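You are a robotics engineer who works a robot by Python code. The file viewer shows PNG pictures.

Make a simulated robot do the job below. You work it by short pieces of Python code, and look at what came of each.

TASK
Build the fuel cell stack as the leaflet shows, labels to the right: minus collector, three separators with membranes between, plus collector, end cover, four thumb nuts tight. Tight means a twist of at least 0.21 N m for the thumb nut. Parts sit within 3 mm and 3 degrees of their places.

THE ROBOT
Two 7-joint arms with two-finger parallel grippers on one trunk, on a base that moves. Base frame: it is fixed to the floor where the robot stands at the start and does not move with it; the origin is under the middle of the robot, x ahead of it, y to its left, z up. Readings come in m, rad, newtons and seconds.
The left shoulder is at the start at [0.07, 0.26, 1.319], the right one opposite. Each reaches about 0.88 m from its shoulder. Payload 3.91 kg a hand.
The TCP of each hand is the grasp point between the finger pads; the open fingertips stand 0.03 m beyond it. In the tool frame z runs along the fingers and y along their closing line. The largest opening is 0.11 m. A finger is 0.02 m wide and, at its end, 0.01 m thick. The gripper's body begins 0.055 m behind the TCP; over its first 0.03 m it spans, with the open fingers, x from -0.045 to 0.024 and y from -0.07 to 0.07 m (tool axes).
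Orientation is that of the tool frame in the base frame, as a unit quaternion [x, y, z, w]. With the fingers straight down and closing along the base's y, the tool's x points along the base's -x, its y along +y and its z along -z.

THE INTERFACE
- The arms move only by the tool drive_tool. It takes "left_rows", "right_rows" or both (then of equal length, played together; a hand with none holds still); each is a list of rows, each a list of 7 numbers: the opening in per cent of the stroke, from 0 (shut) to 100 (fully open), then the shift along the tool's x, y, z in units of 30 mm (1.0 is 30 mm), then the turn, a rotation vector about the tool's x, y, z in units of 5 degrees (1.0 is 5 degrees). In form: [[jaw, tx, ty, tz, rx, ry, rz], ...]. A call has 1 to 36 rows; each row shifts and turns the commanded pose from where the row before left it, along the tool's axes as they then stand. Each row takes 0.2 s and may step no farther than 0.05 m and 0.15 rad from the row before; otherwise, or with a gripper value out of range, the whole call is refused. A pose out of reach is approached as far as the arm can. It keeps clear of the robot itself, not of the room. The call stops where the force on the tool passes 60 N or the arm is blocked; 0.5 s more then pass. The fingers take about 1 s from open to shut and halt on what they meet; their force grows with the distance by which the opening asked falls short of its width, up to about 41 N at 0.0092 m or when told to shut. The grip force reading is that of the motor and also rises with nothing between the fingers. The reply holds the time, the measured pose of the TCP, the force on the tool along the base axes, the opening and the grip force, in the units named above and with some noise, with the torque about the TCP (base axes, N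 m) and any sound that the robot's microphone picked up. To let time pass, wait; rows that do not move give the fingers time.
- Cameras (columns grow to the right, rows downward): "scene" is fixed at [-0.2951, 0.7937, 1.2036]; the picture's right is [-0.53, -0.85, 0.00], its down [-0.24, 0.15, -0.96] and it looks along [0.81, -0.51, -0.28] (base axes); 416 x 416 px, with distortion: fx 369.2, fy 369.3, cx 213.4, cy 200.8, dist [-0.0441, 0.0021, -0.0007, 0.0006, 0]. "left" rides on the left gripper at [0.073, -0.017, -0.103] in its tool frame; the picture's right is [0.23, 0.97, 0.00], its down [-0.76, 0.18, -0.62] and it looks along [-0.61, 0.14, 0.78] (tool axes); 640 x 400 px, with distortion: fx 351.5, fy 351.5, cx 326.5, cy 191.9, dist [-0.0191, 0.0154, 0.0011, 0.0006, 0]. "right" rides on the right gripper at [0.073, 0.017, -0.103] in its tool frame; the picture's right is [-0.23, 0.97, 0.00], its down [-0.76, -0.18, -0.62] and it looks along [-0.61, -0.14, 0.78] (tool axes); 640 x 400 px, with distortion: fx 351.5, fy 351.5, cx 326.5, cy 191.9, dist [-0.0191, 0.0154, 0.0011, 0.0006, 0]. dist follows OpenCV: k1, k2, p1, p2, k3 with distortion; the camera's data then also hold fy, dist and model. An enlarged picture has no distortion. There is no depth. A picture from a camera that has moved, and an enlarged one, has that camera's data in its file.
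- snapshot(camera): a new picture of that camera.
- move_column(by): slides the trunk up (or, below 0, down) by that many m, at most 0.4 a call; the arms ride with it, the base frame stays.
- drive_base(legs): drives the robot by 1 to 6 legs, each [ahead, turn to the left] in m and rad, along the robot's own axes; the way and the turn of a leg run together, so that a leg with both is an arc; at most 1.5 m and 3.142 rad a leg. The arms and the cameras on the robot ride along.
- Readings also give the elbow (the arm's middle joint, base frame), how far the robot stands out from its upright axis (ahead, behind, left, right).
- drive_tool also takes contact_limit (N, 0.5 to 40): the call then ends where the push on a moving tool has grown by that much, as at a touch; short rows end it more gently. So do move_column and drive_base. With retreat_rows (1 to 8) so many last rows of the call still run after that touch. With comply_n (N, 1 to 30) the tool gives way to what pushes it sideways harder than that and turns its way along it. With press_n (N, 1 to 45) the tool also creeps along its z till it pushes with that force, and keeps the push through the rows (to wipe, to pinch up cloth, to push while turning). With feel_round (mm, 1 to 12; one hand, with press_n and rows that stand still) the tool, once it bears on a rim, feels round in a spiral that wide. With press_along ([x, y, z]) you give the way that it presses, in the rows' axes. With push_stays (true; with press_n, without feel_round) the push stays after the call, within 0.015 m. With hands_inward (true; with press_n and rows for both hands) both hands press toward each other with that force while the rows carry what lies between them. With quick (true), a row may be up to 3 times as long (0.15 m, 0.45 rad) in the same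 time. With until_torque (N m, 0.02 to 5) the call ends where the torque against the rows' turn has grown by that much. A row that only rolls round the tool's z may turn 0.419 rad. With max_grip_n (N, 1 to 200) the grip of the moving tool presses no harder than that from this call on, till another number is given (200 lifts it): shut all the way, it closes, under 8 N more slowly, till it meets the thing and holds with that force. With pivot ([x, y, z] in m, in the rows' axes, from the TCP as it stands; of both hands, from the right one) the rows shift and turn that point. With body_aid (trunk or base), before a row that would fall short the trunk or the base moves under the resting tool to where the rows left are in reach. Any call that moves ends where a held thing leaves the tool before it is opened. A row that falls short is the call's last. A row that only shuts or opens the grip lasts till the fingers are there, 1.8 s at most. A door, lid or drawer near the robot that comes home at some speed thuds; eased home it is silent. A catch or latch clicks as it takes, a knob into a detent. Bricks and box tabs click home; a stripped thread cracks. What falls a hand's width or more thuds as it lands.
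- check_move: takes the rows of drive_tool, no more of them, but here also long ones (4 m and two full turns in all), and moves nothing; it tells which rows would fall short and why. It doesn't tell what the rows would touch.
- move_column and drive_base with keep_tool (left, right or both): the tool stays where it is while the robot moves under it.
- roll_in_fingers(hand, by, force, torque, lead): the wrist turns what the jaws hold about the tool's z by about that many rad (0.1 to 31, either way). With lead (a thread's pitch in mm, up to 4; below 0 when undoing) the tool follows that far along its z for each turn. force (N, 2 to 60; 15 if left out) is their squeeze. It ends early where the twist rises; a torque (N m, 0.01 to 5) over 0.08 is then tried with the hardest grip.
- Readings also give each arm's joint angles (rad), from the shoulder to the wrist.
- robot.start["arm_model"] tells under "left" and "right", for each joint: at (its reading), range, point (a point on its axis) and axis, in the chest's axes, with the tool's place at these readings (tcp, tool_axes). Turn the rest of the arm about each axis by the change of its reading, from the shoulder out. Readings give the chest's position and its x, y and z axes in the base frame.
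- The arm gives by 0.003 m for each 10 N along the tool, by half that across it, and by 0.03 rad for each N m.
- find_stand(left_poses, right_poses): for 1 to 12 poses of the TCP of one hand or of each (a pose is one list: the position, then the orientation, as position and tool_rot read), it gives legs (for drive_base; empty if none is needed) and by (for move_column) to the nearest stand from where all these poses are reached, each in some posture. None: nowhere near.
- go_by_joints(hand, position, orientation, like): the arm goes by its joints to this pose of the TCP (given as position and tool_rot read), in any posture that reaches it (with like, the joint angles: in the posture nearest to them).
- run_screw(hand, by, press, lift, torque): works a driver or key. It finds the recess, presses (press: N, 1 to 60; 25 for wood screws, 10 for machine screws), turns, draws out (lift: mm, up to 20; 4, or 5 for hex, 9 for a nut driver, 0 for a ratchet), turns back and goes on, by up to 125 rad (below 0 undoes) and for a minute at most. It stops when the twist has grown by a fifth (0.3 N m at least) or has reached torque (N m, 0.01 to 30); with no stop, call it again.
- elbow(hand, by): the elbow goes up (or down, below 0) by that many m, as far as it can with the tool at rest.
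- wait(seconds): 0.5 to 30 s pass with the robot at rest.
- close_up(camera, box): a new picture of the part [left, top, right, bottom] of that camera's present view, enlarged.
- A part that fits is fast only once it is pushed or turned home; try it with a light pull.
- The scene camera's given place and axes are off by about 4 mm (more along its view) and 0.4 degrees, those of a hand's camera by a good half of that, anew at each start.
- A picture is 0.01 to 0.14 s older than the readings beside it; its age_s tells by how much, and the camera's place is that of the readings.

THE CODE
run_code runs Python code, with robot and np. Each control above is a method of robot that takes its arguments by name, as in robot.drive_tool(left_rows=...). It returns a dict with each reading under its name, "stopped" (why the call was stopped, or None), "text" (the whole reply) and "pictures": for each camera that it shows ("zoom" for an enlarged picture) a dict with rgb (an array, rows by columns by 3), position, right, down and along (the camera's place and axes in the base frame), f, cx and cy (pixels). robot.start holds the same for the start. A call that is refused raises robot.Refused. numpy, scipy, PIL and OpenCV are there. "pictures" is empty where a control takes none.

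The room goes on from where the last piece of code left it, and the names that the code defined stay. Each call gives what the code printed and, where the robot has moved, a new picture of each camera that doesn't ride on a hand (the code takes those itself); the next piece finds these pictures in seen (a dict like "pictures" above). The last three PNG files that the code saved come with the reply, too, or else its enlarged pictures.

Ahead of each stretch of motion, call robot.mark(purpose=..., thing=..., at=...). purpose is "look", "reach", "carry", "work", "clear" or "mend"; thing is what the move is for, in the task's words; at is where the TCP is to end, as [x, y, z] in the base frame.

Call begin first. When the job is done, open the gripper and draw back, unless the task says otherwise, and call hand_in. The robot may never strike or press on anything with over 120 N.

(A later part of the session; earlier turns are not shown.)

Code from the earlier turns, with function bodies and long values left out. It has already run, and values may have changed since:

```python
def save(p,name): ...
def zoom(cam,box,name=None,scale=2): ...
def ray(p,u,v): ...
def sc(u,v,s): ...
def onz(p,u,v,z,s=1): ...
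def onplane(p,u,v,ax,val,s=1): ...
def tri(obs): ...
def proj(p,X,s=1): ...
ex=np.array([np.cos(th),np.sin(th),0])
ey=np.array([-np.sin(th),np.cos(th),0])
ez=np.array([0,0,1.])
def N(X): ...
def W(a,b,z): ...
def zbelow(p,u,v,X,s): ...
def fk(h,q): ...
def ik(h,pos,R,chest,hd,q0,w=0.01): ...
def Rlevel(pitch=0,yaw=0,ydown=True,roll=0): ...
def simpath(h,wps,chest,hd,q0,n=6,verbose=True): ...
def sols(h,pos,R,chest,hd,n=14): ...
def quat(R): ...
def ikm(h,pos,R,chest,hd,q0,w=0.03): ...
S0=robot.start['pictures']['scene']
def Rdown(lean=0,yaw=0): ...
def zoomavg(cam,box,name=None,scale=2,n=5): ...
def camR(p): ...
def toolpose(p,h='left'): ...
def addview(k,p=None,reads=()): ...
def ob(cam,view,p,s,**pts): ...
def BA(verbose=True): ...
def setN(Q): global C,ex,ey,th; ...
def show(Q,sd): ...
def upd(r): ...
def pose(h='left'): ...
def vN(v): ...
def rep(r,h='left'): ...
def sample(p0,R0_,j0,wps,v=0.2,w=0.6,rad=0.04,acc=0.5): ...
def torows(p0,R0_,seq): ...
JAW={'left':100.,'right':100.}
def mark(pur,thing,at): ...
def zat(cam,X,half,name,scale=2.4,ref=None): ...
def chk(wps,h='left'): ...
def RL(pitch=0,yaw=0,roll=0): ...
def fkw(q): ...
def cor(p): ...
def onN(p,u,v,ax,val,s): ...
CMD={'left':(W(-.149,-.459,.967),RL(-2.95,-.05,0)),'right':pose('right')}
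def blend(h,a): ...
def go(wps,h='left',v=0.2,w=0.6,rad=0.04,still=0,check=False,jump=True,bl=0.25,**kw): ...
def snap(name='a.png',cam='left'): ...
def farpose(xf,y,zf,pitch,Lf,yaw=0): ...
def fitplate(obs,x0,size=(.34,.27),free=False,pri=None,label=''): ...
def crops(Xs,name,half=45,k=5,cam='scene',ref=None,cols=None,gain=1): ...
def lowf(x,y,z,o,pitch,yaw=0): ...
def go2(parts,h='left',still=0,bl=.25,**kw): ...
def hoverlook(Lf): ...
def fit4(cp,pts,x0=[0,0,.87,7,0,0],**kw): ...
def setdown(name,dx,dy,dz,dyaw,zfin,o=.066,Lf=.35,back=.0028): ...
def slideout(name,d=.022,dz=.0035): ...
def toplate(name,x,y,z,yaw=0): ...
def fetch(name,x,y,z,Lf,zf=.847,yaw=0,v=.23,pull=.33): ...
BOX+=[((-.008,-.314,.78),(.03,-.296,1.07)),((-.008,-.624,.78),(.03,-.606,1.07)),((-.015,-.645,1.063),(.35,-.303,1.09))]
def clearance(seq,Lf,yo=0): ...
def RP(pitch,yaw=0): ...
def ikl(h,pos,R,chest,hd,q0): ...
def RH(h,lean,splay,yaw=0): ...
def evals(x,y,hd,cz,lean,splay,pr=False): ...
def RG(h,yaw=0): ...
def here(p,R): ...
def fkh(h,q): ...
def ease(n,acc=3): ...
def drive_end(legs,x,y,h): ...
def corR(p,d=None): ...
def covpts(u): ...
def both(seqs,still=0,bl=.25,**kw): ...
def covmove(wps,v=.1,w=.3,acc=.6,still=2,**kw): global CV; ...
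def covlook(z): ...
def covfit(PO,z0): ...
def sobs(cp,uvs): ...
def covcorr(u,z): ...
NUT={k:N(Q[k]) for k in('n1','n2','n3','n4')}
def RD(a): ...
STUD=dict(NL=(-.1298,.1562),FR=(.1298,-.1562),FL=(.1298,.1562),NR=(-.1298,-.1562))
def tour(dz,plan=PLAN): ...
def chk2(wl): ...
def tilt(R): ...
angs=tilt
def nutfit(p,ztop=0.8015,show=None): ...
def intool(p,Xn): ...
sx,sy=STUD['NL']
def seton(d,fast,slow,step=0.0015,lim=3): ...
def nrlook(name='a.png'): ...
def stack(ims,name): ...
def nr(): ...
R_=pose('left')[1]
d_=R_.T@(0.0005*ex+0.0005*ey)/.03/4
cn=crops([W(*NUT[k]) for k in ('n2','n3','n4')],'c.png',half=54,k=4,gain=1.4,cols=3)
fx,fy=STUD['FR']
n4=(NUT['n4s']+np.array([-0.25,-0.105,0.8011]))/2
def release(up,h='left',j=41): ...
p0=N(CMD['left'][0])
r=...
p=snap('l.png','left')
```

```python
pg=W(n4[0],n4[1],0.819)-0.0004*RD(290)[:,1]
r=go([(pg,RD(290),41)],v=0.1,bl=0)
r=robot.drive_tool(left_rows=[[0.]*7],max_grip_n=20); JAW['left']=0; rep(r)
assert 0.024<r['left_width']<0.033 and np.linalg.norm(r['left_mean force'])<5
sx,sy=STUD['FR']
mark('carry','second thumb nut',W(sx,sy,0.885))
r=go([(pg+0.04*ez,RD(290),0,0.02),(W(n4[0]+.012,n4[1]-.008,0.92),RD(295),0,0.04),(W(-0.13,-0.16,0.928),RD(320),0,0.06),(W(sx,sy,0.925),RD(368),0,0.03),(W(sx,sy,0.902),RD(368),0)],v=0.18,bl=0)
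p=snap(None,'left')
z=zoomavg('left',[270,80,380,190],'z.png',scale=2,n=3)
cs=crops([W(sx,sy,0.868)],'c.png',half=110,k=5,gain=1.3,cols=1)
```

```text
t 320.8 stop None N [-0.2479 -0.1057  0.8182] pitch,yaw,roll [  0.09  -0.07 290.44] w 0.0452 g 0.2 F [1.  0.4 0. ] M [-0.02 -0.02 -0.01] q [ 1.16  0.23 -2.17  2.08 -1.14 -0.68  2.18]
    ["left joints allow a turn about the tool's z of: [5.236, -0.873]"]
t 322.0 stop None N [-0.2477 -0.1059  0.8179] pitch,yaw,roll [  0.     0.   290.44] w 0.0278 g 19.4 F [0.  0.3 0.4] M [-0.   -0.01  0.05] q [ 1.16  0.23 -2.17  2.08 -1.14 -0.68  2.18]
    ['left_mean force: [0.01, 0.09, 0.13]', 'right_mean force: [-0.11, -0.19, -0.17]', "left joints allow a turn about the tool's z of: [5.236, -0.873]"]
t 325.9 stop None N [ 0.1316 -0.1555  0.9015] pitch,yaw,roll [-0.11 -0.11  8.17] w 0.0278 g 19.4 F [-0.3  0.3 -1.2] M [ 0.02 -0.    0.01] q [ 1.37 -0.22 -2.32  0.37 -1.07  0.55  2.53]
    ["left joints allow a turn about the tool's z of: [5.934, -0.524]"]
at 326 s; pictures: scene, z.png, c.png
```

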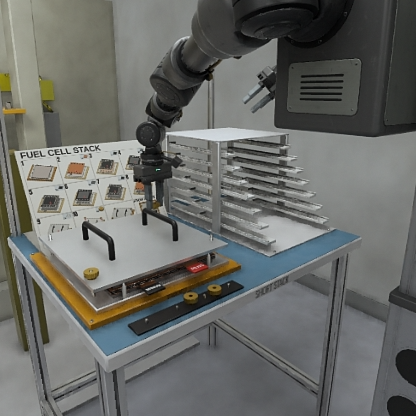

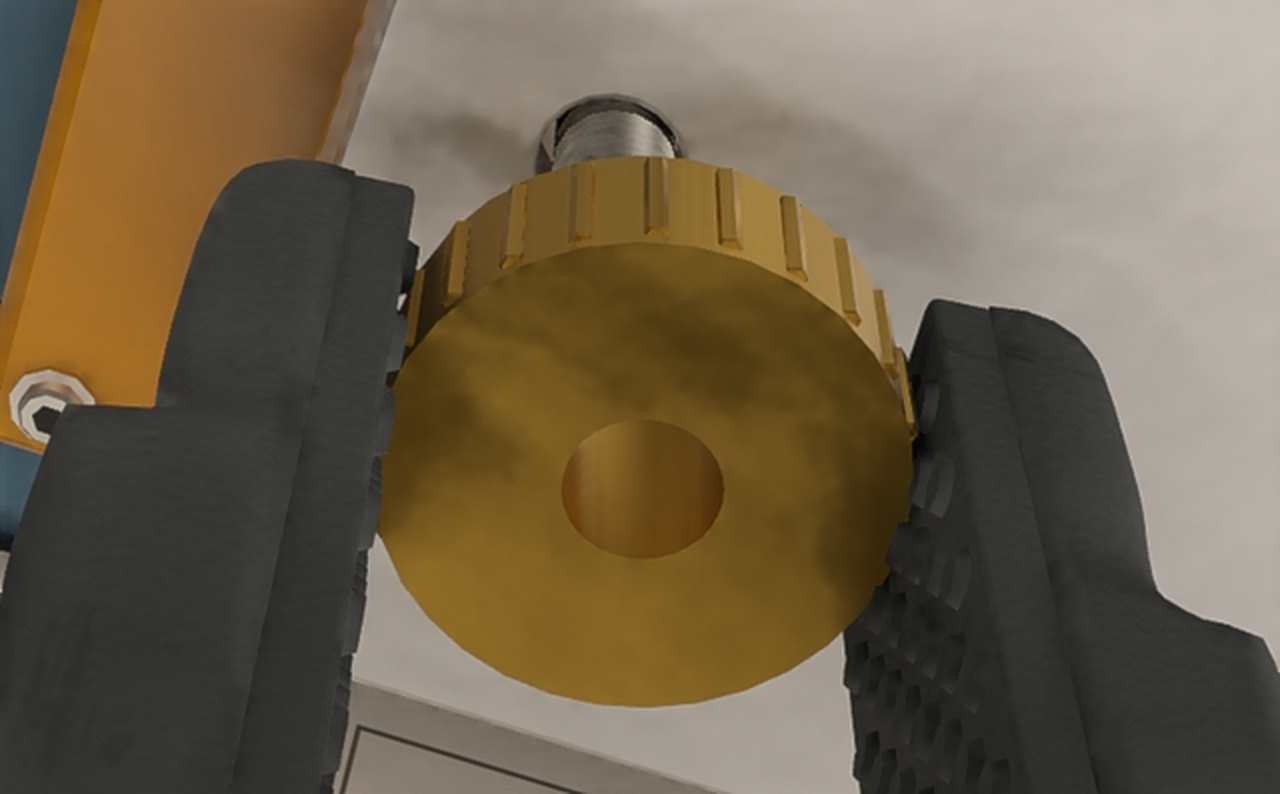

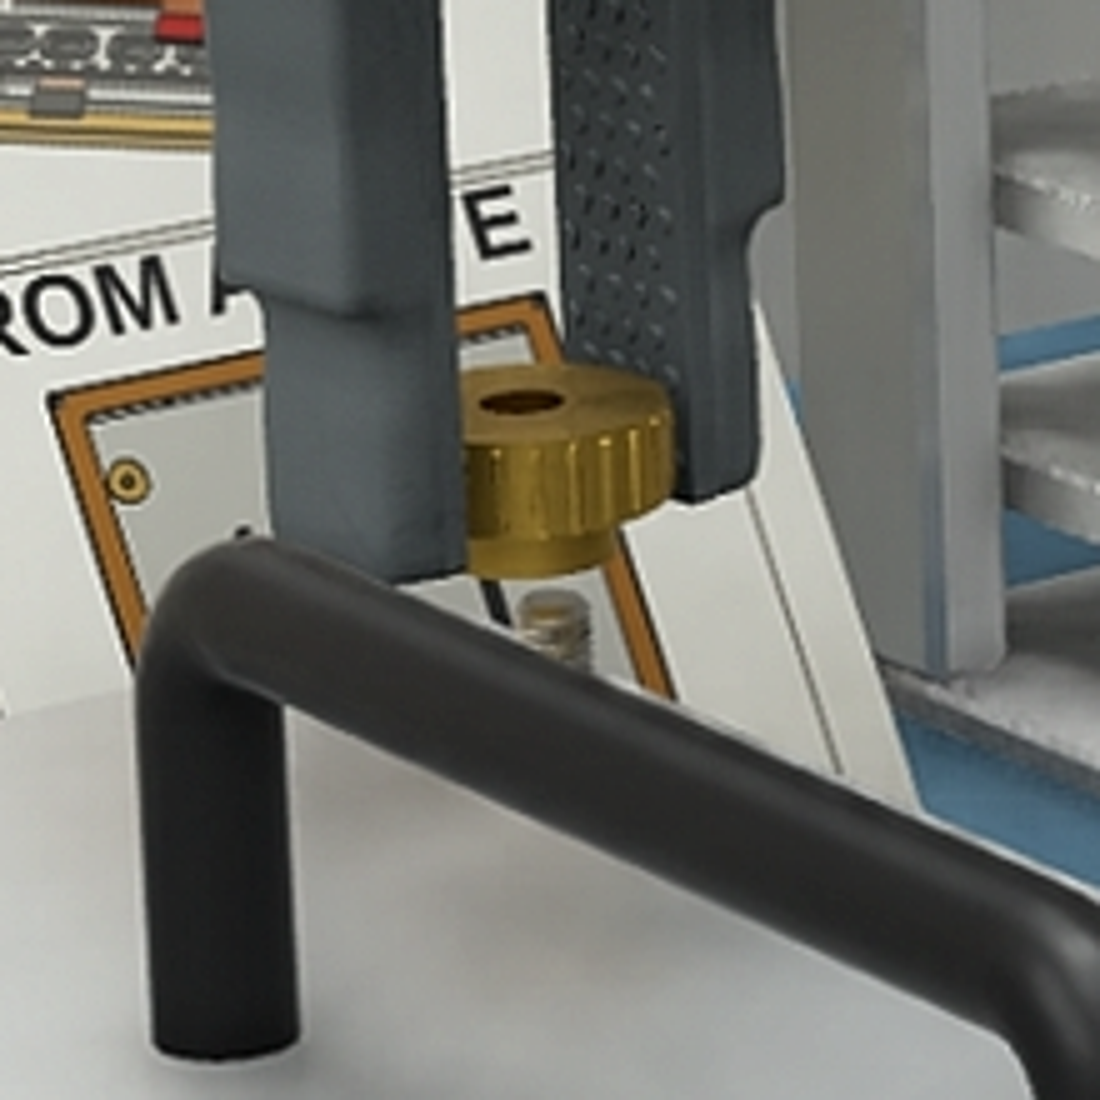

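```python
c=cs[0]
Xn,e_=tri([(cor(c),522,402,5),(cor(z),642,488,2)]); Xn=N(Xn); print('nut',Xn,e_,intool(p,Xn))
for zz in (0.884,0.885,0.886): print('nut',onN(z,642,488,2,zz,2), np.linalg.norm(onN(z,376,500,2,zz,2)-onN(z,913,480,2,zz,2)))
print('stud scene',onN(c,553,600,2,0.8632,5))
for x_ in (0.128,0.13,0.132): print(onN(c,522,402,0,x_,5),onN(c,553,600,0,x_,5))
print('stud hand',onN(z,614,168,2,0.8475,2),'hole',onN(z,610,163,2,0.8475,2),'hole front',onN(z,612,94,2,0.8475,2))
print('tcp',N(toolpose(p)[0]))
```

```text
nut [ 0.1311 -0.1545  0.8842] [0.0001 0.0001] [0.0006 0.0002 0.0176]
nut [ 0.1311 -0.1545  0.884 ] 0.029138647300522354
nut [ 0.1305 -0.1547  0.885 ] 0.028891292761313463
nut [ 0.1299 -0.155   0.886 ] 0.028643938222104544
stud scene [ 0.1295 -0.156   0.8632]
[ 0.128  -0.1525  0.8853] [ 0.128  -0.1551  0.8637]
[ 0.13   -0.1537  0.8846] [ 0.13   -0.1563  0.863 ]
[ 0.132  -0.1549  0.8839] [ 0.132  -0.1575  0.8623]
stud hand [ 0.13   -0.157   0.8475] hole [ 0.1298 -0.1573  0.8475] hole front [ 0.1253 -0.1589  0.8475]
tcp [ 0.1317 -0.1546  0.9018]
at 326 s; pictures: none, as the robot has not moved
```

```python
def lower(d,dz):
    R_=pose('left')[1]; v_=R_.T@(d[0]*ex+d[1]*ey)/.03; w_=R_.T@(-dz*ez)/.03
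    rows=[[0.]+list(map(float,v_*.6+w_*.4))+[0.]*3,[0.]+list(map(float,v_*.4+w_*.6))+[0.]*3]
    r=robot.drive_tool(left_rows=rows); rep(r); return r
r=lower((-0.0008,-0.002),0.003)
r=robot.drive_tool(left_rows=[[0.]*7]*6,press_n=4); rep(r); blend('left',1)
p=snap(None,'left')
z=zoomavg('left',[270,80,380,190],'z.png',scale=2,n=3)
cs=crops([W(sx,sy,0.868)],'c.png',half=110,k=5,gain=1.3,cols=1)
```

```text
t 326.6 stop None N [ 0.1318 -0.1575  0.8985] pitch,yaw,roll [-0.11  0.    8.17] w 0.0278 g 18.8 F [-0.5 -0.7 -0.2] M [-0.01 -0.03 -0.02] q [ 1.36 -0.24 -2.34  0.36 -1.06  0.57  2.54]
    ["left joints allow a turn about the tool's z of: [5.76, -0.524]"]
t 328.2 stop None N [ 0.1318 -0.1576  0.8886] pitch,yaw,roll [-0.11  0.    8.3 ] w 0.0278 g 18.5 F [ 0.8  1.7 -0.9] M [-0.01 -0.04 -0.02] q [ 1.34 -0.25 -2.42  0.34 -1.01  0.62  2.58]
    ['left_mean force: [0.04, -0.09, -0.71]', 'right_mean force: [0.06, 0.06, 0.01]', "left joints allow a turn about the tool's z of: [5.76, -0.349]"]
at 328 s; pictures: scene, z.png, c.png
```

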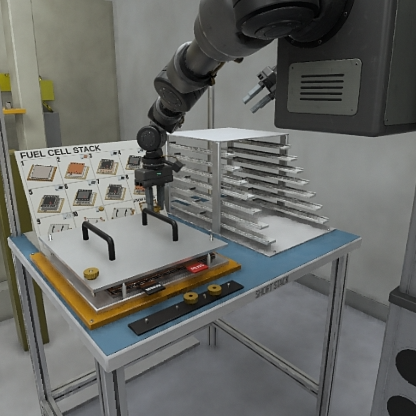

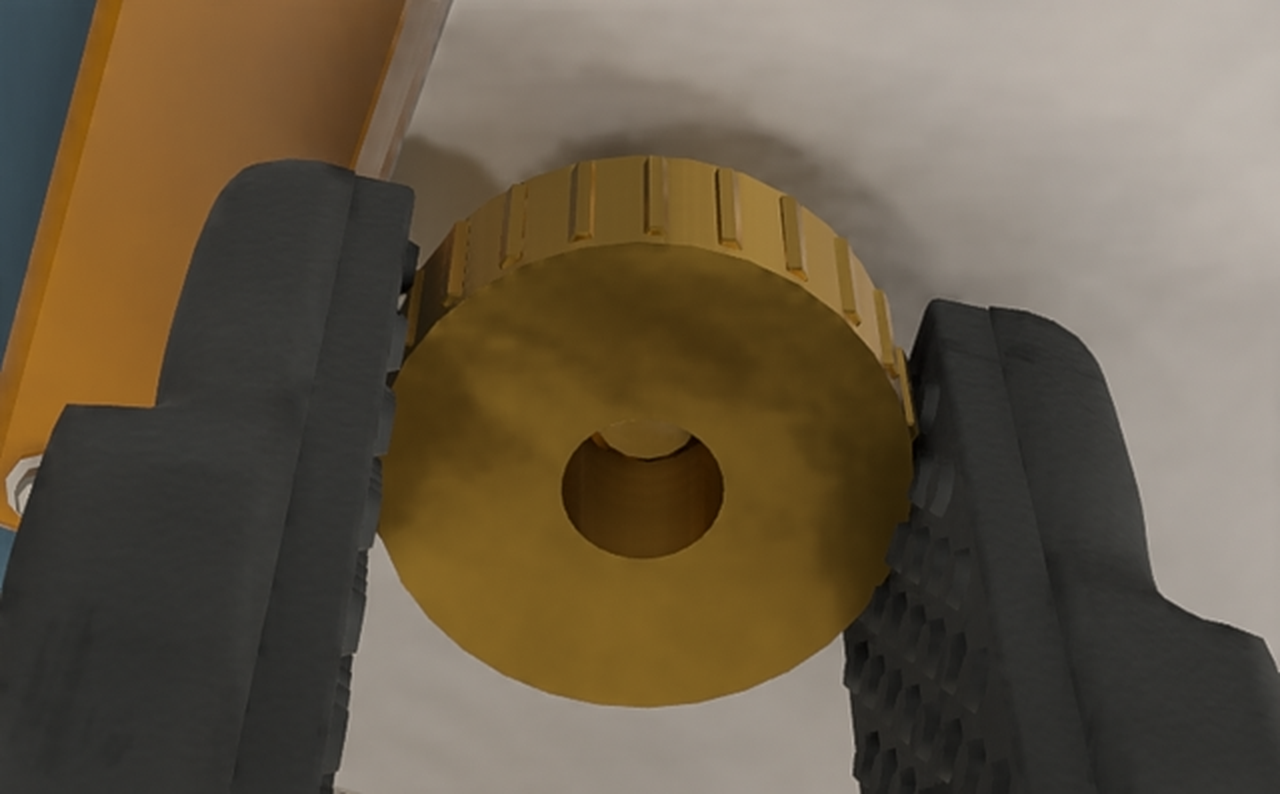

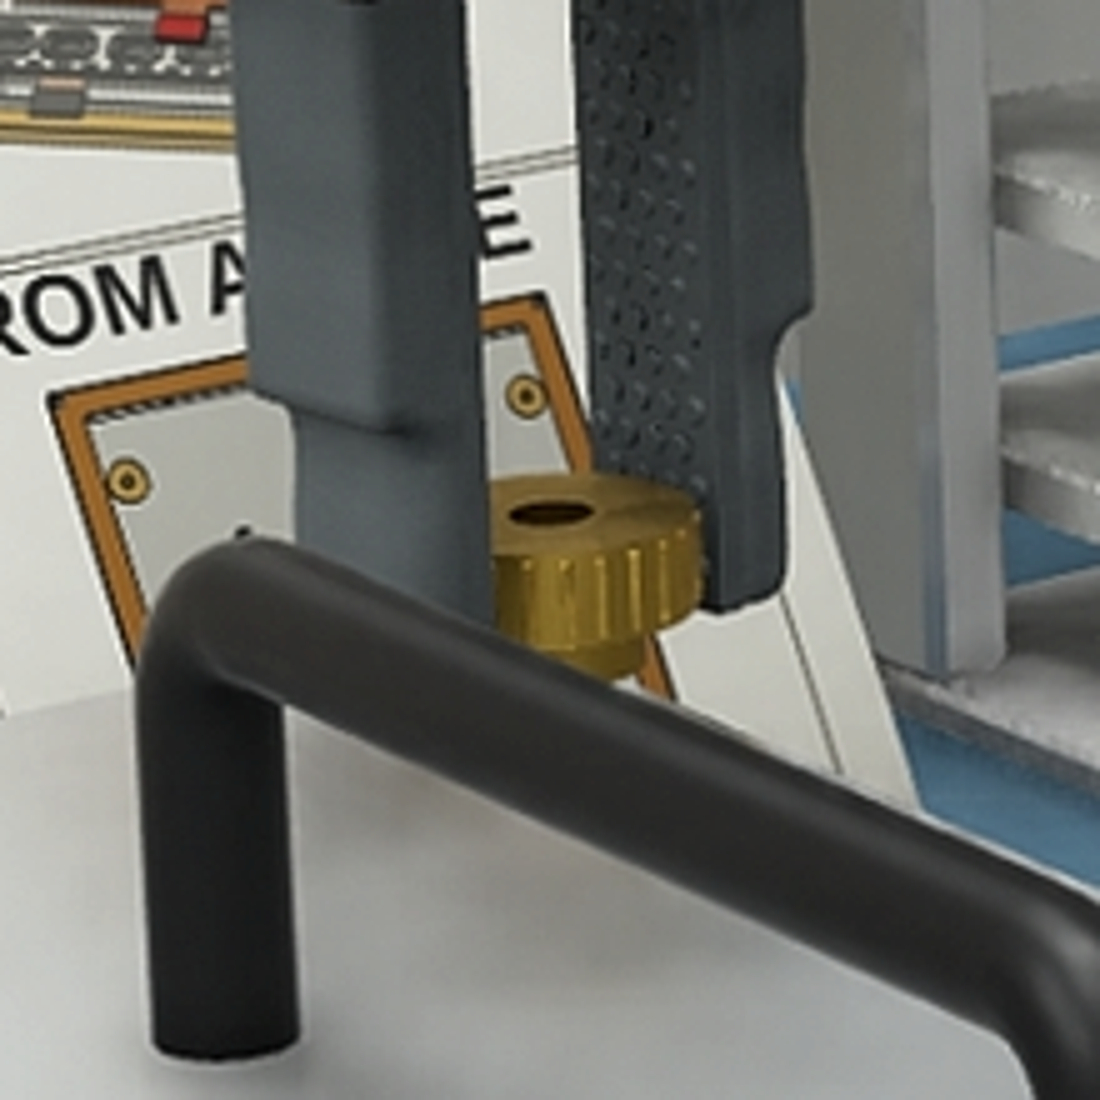

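```python
zs=zoomavg('scene',[115,125,215,225],'a.png',scale=3,n=3)
print(BOX); print(N(S0['position']))
```

```text
[((-0.007, -0.347, 1.0216), (0.3, -0.314, 1.0296)), ((-0.007, -0.606, 1.0216), (0.3, -0.573, 1.0296)), ((-0.007, -0.32, 1.0296), (0.3, -0.314, 1.0336)), ((-0.007, -0.606, 1.0296), (0.3, -0.6, 1.0336)), ((-0.035, -0.347, 0.9856), (0.3, -0.314, 0.9936)), ((-0.035, -0.606, 0.9856), (0.3, -0.573, 0.9936)), ((-0.035, -0.32, 0.9936), (0.3, -0.314, 0.9976)), ((-0.035, -0.606, 0.9936), (0.3, -0.6, 0.9976)), ((-0.063, -0.347, 0.9496000000000001), (0.3, -0.314, 0.9576000000000001)), ((-0.063, -0.606, 0.9496000000000001), (0.3, -0.573, 0.9576000000000001)), ((-0.063, -0.32, 0.9576000000000001), (0.3, -0.314, 0.9616000000000001)), ((-0.063, -0.606, 0.9576000000000001), (0.3, -0.6, 0.9616000000000001)), ((-0.09100000000000001, -0.347, 0.9136000000000001), (0.3, -0.314, 0.9216000000000001)), ((-0.09100000000000001, -0.606, 0.9136000000000001), (0.3, -0.573, 0.9216000000000001)), ((-0.09100000000000001, -0.32, 0.9216000000000001), (0.3, -0.314, 0.9256000000000001)), ((-0.09100000000000001, -0.606, 0.9216000000000001), (0.3, -0.6, 0.9256000000000001)), ((-0.11900000000000001, -0.347, 0.8776), (0.3, -0.314, 0.8856)), ((-0.11900000000000001, -0.606, 0.8776), (0.3, -0.573, 0.8856)), ((-0.11900000000000001, -0.32, 0.8856), (0.3, -0.314, 0.8896000000000001)), ((-0.11900000000000001, -0.606, 0.8856), (0.3, -0.6, 0.8896000000000001)), ((-0.14700000000000002, -0.347, 0.8416000000000001), (0.3, -0.314, 0.8496000000000001)), ((-0.14700000000000002, -0.606, 0.8416000000000001), (0.3, -0.573, 0.8496000000000001)), ((-0.14700000000000002, -0.32, 0.8496000000000001), (0.3, -0.314, 0.8536000000000001)), ((-0.14700000000000002, -0.606, 0.8496000000000001), (0.3, -0.6, 0.8536000000000001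)), ((-0.17500000000000002, -0.347, 0.8056000000000001), (0.3, -0.314, 0.8136000000000001)), ((-0.17500000000000002, -0.606, 0.8056000000000001), (0.3, -0.573, 0.8136000000000001)), ((-0.17500000000000002, -0.32, 0.8136000000000001), (0.3, -0.314, 0.8176000000000001)), ((-0.17500000000000002, -0.606, 0.8136000000000001), (0.3, -0.6, 0.8176000000000001)), ((-0.008, -0.314, 0.78), (0.03, -0.296, 1.07)), ((-0.008, -0.624, 0.78), (0.03, -0.606, 1.07)), ((-0.015, -0.645, 1.063), (0.35, -0.303, 1.09)), ((-0.134, -0.16, 0.8), (-0.126, -0.152, 0.863)), ((-0.134, 0.152, 0.8), (-0.126, 0.16, 0.863)), ((0.126, -0.16, 0.8), (0.134, -0.152, 0.863)), ((0.126, 0.152, 0.8), (0.134, 0.16, 0.863))]
[-0.7924  0.4003  1.2036]
at 328 s; pictures: a.png
```

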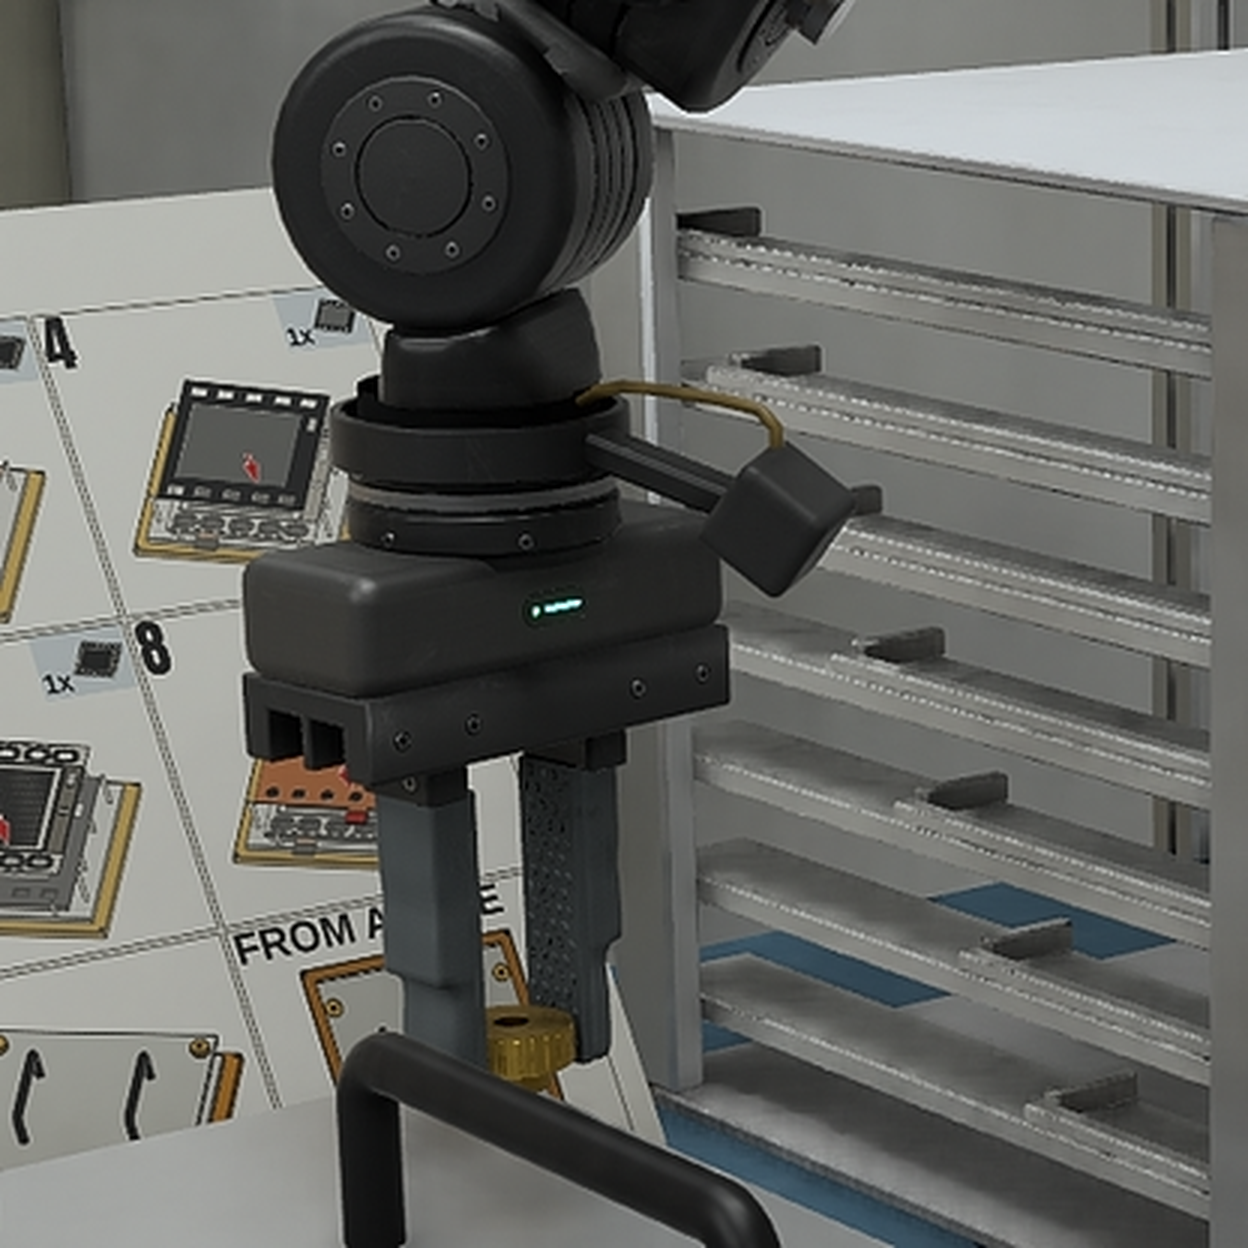

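```python
def rollrows(ang,jaw,mx=4.6):
    """ang in degrees about tool z (+ = clockwise), eased"""
    u=abs(ang)/5; k=int(np.ceil(u/mx+1.0)); w_=np.ones(k); w_[0]=w_[-1]=.5; w_=w_/w_.sum()*u*np.sign(ang)
    return [[float(jaw),0,0,0,0,0,float(a_)] for a_ in w_]
mark('work','second thumb nut',W(sx,sy,0.881))
rows=[[0.]*7]*2+rollrows(310,0,4.0)
print(robot.check_move(left_rows=rows)['text'])
r=robot.drive_tool(left_rows=rows,press_n=4,until_torque=0.2,pivot=[0.0008,0,0]); rep(r); blend('left',1)
z=zoomavg('left',[270,80,380,190],'z.png',scale=2,n=3)
cs=crops([W(sx,sy,0.868)],'c.png',half=110,k=5,gain=1.3,cols=1)
```

```text
every row is in reach
t 332.4 stop None N [ 0.132  -0.1551  0.8848] pitch,yaw,roll [ 0.05 -0.1  57.95] w 0.0278 g 18.7 F [0.5 0.6 3.4] M [-0.05  0.07  0.03] q [ 1.44 -0.2  -2.58  0.61 -0.76  0.64 -2.53]
    ["left joints allow a turn about the tool's z of: [0.349, -5.76]"]
at 332 s; pictures: scene, z.png, c.png
```

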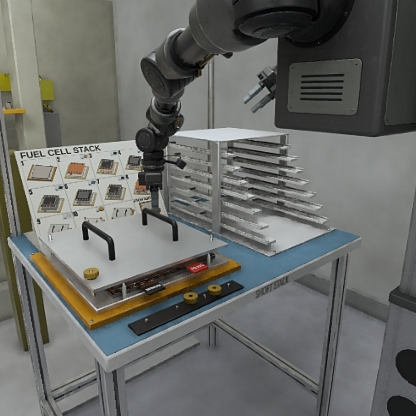

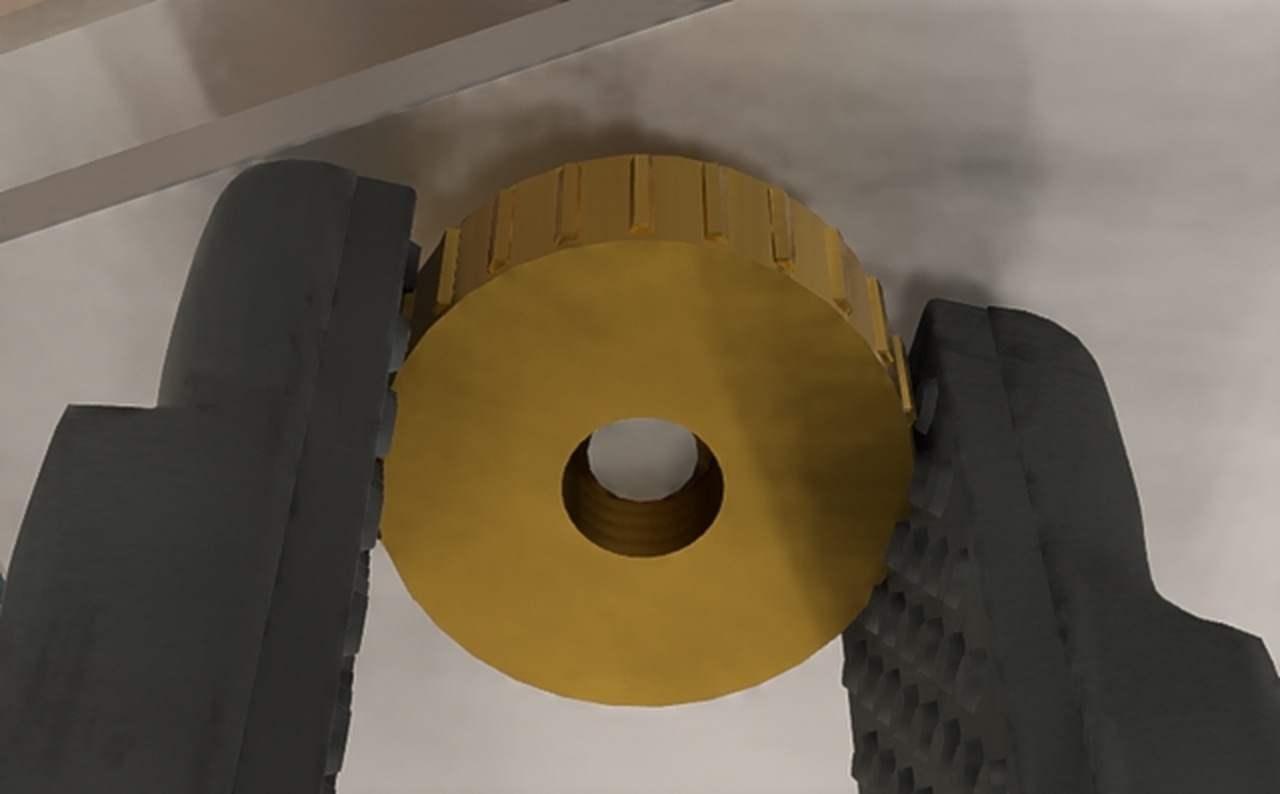

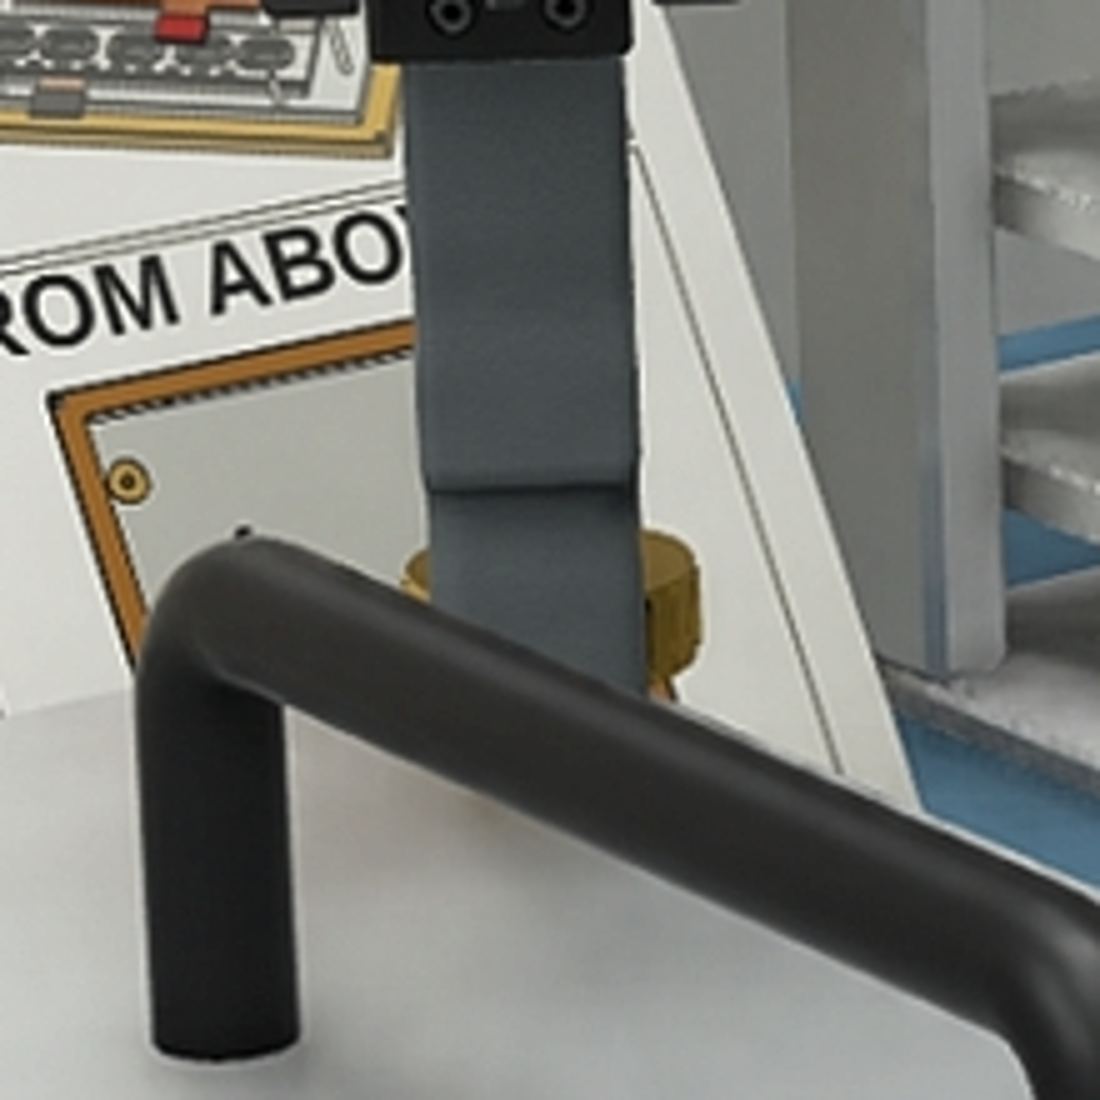

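```python
def regrip(ang,d=(0,0,0),g=20):
    rows=[[37.]+[0.]*6]+rollrows(-ang,37)+[[0.]*7]
    if np.any(d): rows.insert(1,[37.]+[float(a_/.03) for a_ in d]+[0,0,-1.]); rows[4][6]+=.5; rows[-3][6]+=.5
    r=robot.drive_tool(left_rows=rows,max_grip_n=g); rep(r); JAW['left']=0; return r
def stroke(ang,mx=4.4,tq=0.15,press=2.5):
    rows=rollrows(ang,0,mx); t=robot.check_move(left_rows=rows)['text']; assert t.startswith('every'),t
    r=robot.drive_tool(left_rows=rows,press_n=press,until_torque=tq); rep(r); blend('left',1); return r
for i in range(3):
    r=regrip(310,(0.0008,0,0) if i==0 else (0,0,0))
    assert not r['stopped'] and np.linalg.norm(r['left_contact_force'])<10
    r=stroke(310)
    if r['stopped'] or np.linalg.norm(r['left_contact_force'])>10: break
z=zoomavg('left',[270,80,380,190],'z.png',scale=2,n=3)
```

```text
t 337.4 stop None N [ 0.1301 -0.1566  0.8837] pitch,yaw,roll [-0.11  0.    8.17] w 0.0283 g 19.3 F [-0.8  0.8  0.3] M [ 0.01 -0.01  0.02] q [ 1.34 -0.25 -2.46  0.35 -0.96  0.64  2.63]
    ["left joints allow a turn about the tool's z of: [5.76, -0.349]"]
t 341.1 stop None N [ 0.1299 -0.157   0.881 ] pitch,yaw,roll [-0.16 -0.2  57.7 ] w 0.0283 g 18.9 F [-0.1  0.6  2.8] M [0.02 0.05 0.03] q [ 1.41 -0.2  -2.58  0.57 -0.77  0.65 -2.55]
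    ["left joints allow a turn about the tool's z of: [0.349, -5.76]"]
t 346.3 stop None N [ 0.1304 -0.1567  0.8801] pitch,yaw,roll [-0.11 -0.11  8.06] w 0.028 g 17.3 F [ 1.4 -1.6  1. ] M [-0.08 -0.02  0.  ] q [ 1.34 -0.24 -2.44  0.35 -0.97  0.62  2.62]
    ["left joints allow a turn about the tool's z of: [5.76, -0.349]"]
t 350.0 stop None N [ 0.1305 -0.156   0.8799] pitch,yaw,roll [ 0.05 -0.1  57.95] w 0.028 g 16.9 F [-0.1  0.   2.3] M [ 0.01 -0.01  0.01] q [ 1.42 -0.2  -2.58  0.58 -0.76  0.64 -2.54]
    ["left joints allow a turn about the tool's z of: [0.349, -5.76]"]
t 354.9 stop None N [ 0.1304 -0.1565  0.8796] pitch,yaw,roll [-0.11 -0.23  8.17] w 0.0276 g 19.1 F [-3.  -1.6 -0.1] M [-0.02  0.01  0.  ] q [ 1.32 -0.25 -2.48  0.34 -0.94  0.66  2.64]
    ["left joints allow a turn about the tool's z of: [5.76, -0.349]"]
t 358.6 stop None N [ 0.1301 -0.1568  0.8788] pitch,yaw,roll [-0.26 -0.25 57.54] w 0.0276 g 19.0 F [-1.8 -2.6  0.6] M [-0.06  0.02  0.04] q [ 1.4  -0.21 -2.58  0.55 -0.77  0.65 -2.57]
    ["left joints allow a turn about the tool's z of: [0.349, -5.76]"]
at 359 s; pictures: scene, z.png
```

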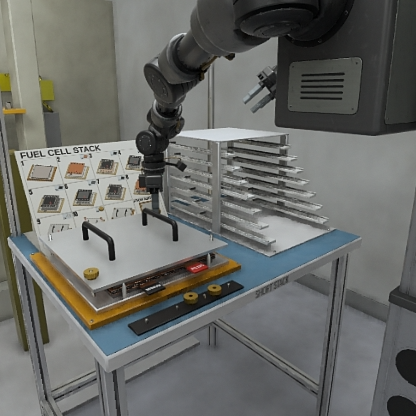

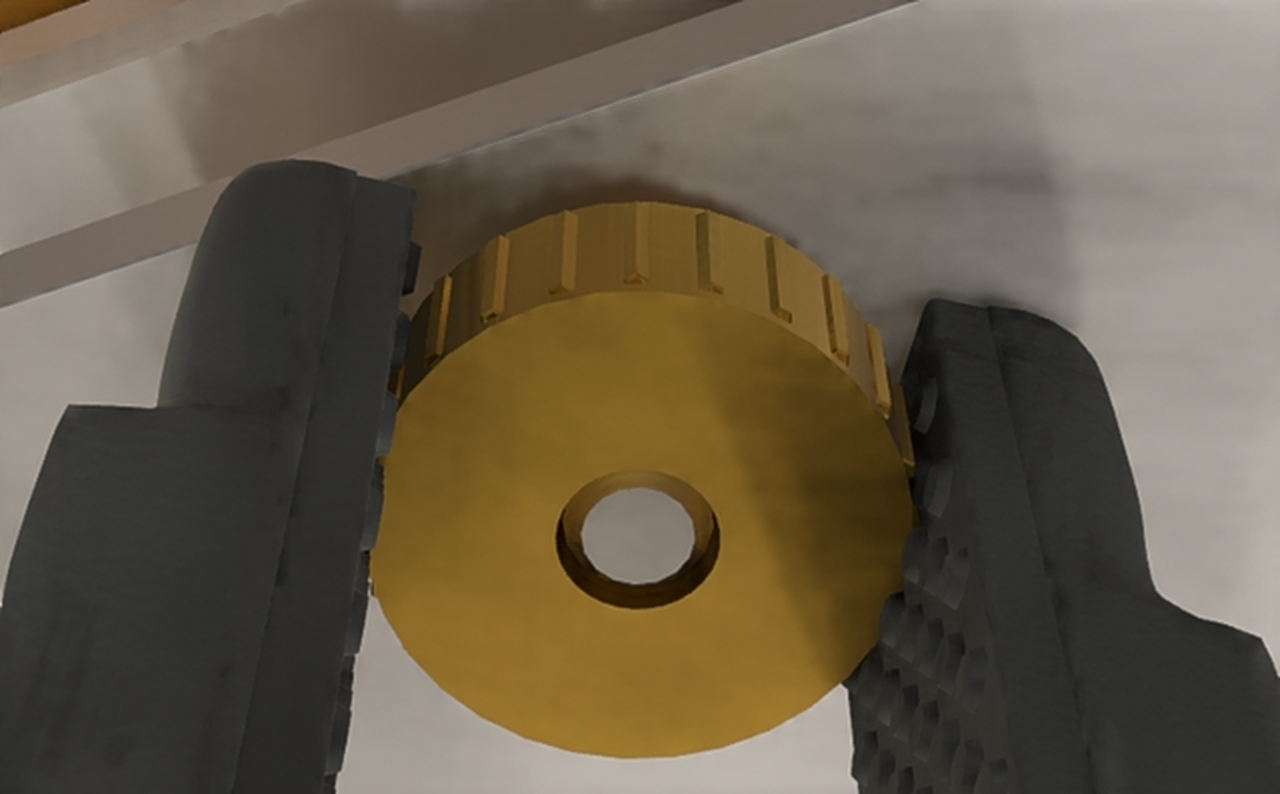

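```python
R_=pose('left')[1]
r=regrip(290,R_.T@(-0.0003*ex-0.0004*ey+0.0025*ez),200)
im0=nr()
r=stroke(280,2.0,0.15,2); a_seat=angs(pose('left')[1])[2]
stack([im0,nr()],'c.png')
z=zoomavg('left',[270,80,380,190],'z.png',scale=2,n=3)
```

```text
t 363.1 stop None N [ 0.1294 -0.1565  0.8805] pitch,yaw,roll [  0.13   0.09 348.07] w 0.0276 g 40.9 F [-0.3  0.2  0.1] M [-0.   -0.01  0.05] q [ 1.33 -0.25 -2.45  0.35 -0.97  0.63  2.27]
    ["left joints allow a turn about the tool's z of: [5.411, -0.698]"]
t 366.9 stop stopped in row 17 (left hand): the torque grew by the amount asked; the commanded pose is now the measured one N [ 0.1294 -0.1564  0.88  ] pitch,yaw,roll [ -0.11  -0.01 200.33] w 0.0278 g 41.3 F [-0.7  1.8 -0.3] M [ 0.03  0.02 -0.3 ] q [ 1.39 -0.21 -2.54  0.52 -0.82  0.64 -0.13]
    ["left joints allow a turn about the tool's z of: [2.793, -3.316]", 'stopped in row 17 (left hand): the torque grew by the amount asked; the commanded pose is now the measured one']
at 367 s; pictures: scene, c.png, z.png
```

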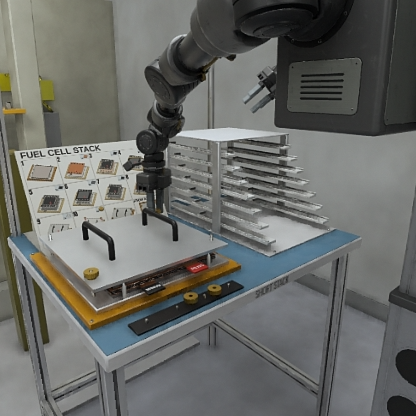

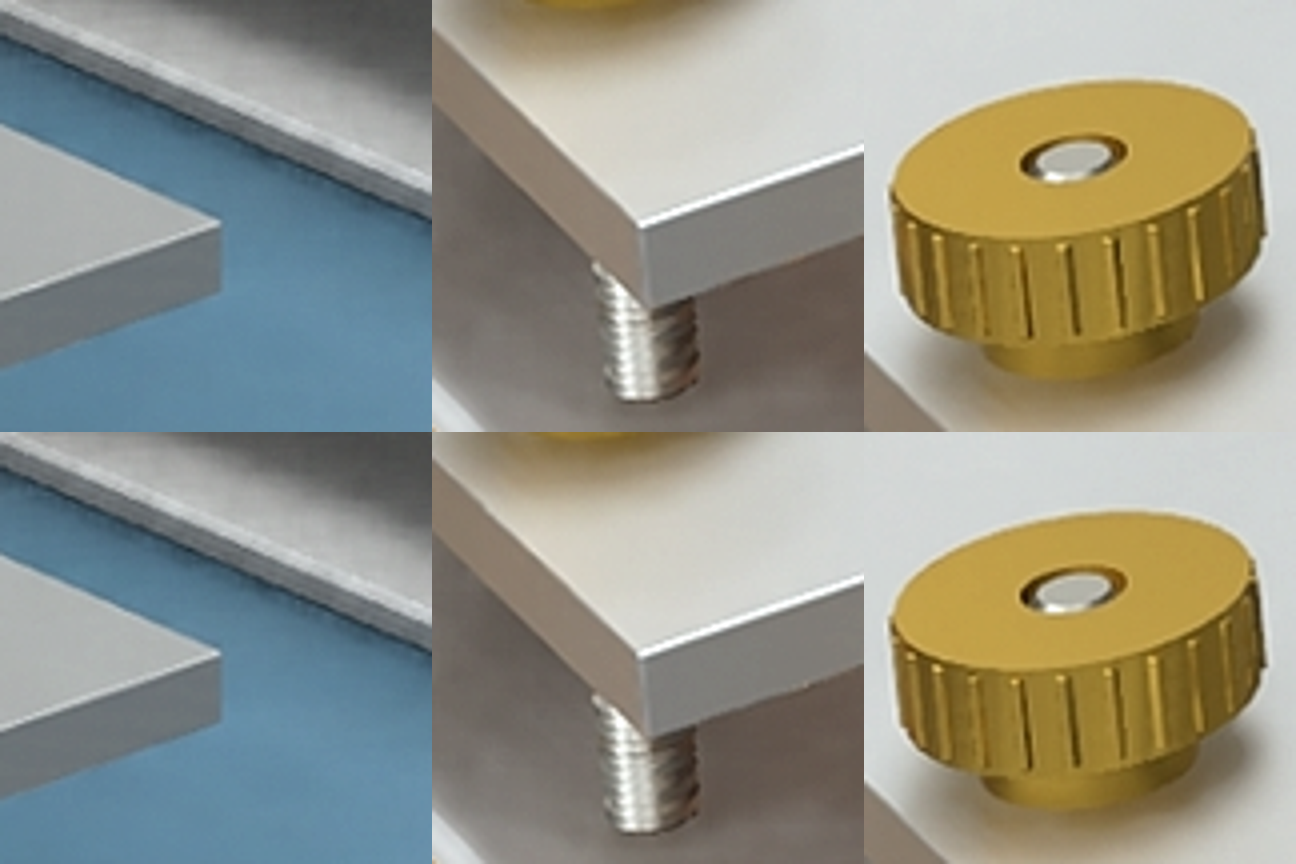

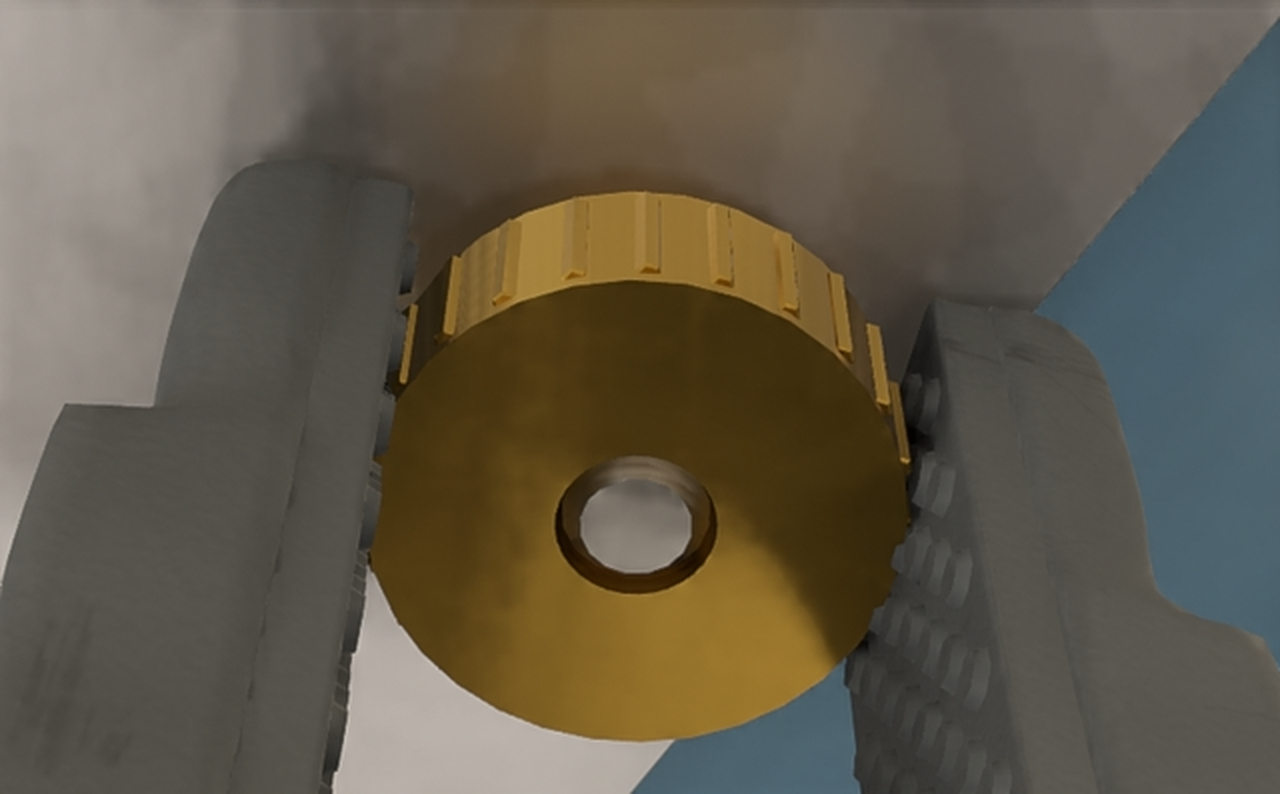

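```python
def nudge(deg):
    k=max(1,int(np.ceil(abs(deg)/3)))
    r=robot.drive_tool(left_rows=[[0.,0,0,0,0,0,deg/5/k]]*k); rep(r); return r
r=nudge(6)
z=zoomavg('left',[270,80,380,190],'z.png',scale=2,n=3)
```

```text
t 368.0 stop None N [ 0.1306 -0.1568  0.8796] pitch,yaw,roll [ -0.12   0.11 195.41] w 0.0279 g 40.9 F [-0.1  0.4 -0.5] M [-0.18 -0.04  0.29] q [ 1.41 -0.21 -2.57  0.56 -0.78  0.65 -0.16]
    ["left joints allow a turn about the tool's z of: [2.793, -3.491]"]
at 368 s; pictures: scene, z.png
```

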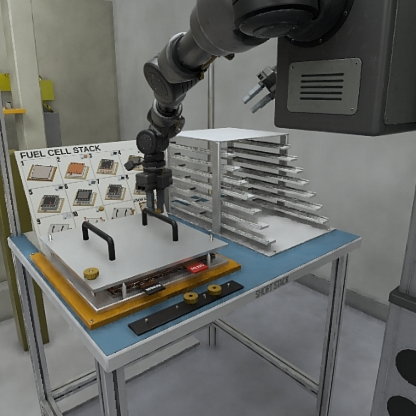

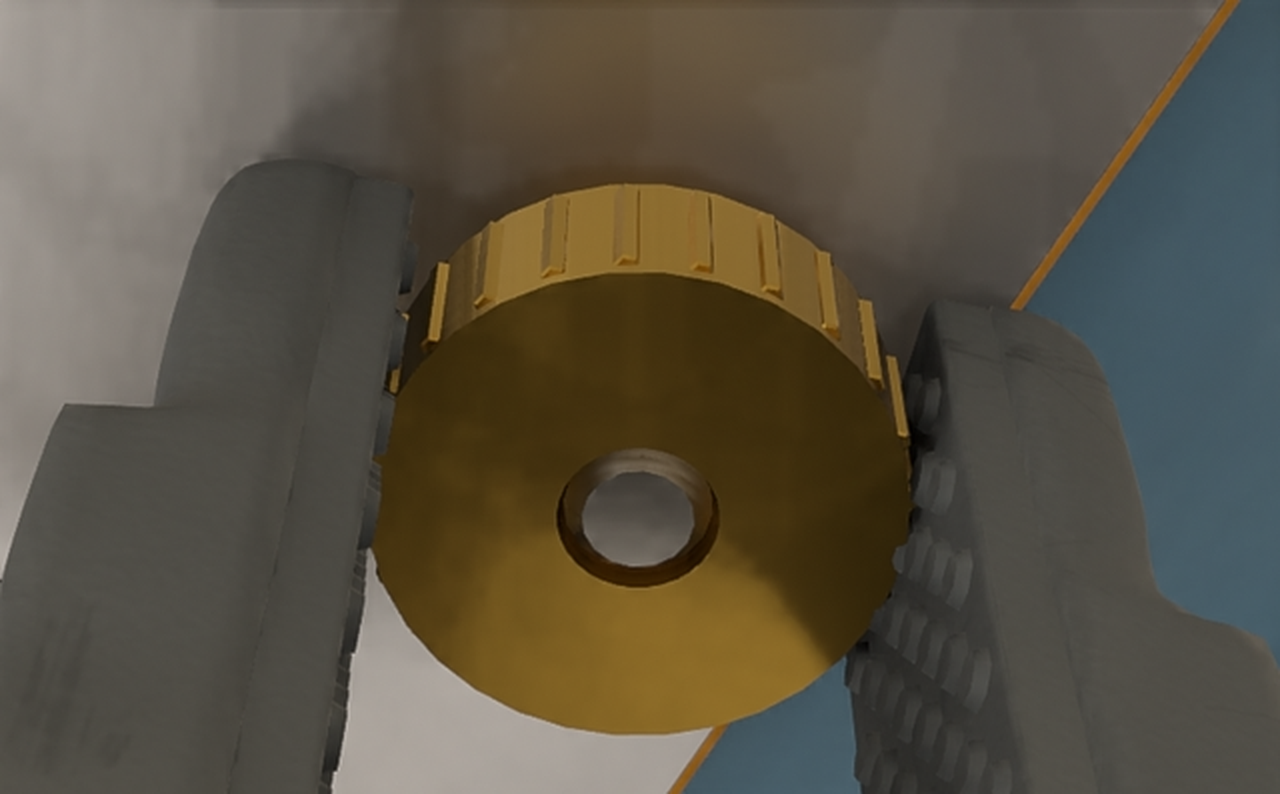

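```python
r=nudge(6)
z=zoomavg('left',[270,80,380,190],'z.png',scale=2,n=3)
```

```text
t 368.8 stop None N [ 0.1304 -0.1584  0.8792] pitch,yaw,roll [ -0.12   0.11 189.23] w 0.0278 g 40.6 F [-0.4  0.6 -0.5] M [-0.04 -0.05  0.27] q [ 1.41 -0.21 -2.58  0.56 -0.78  0.65 -0.26]
    ["left joints allow a turn about the tool's z of: [2.618, -3.491]"]
at 369 s; pictures: scene, z.png
```

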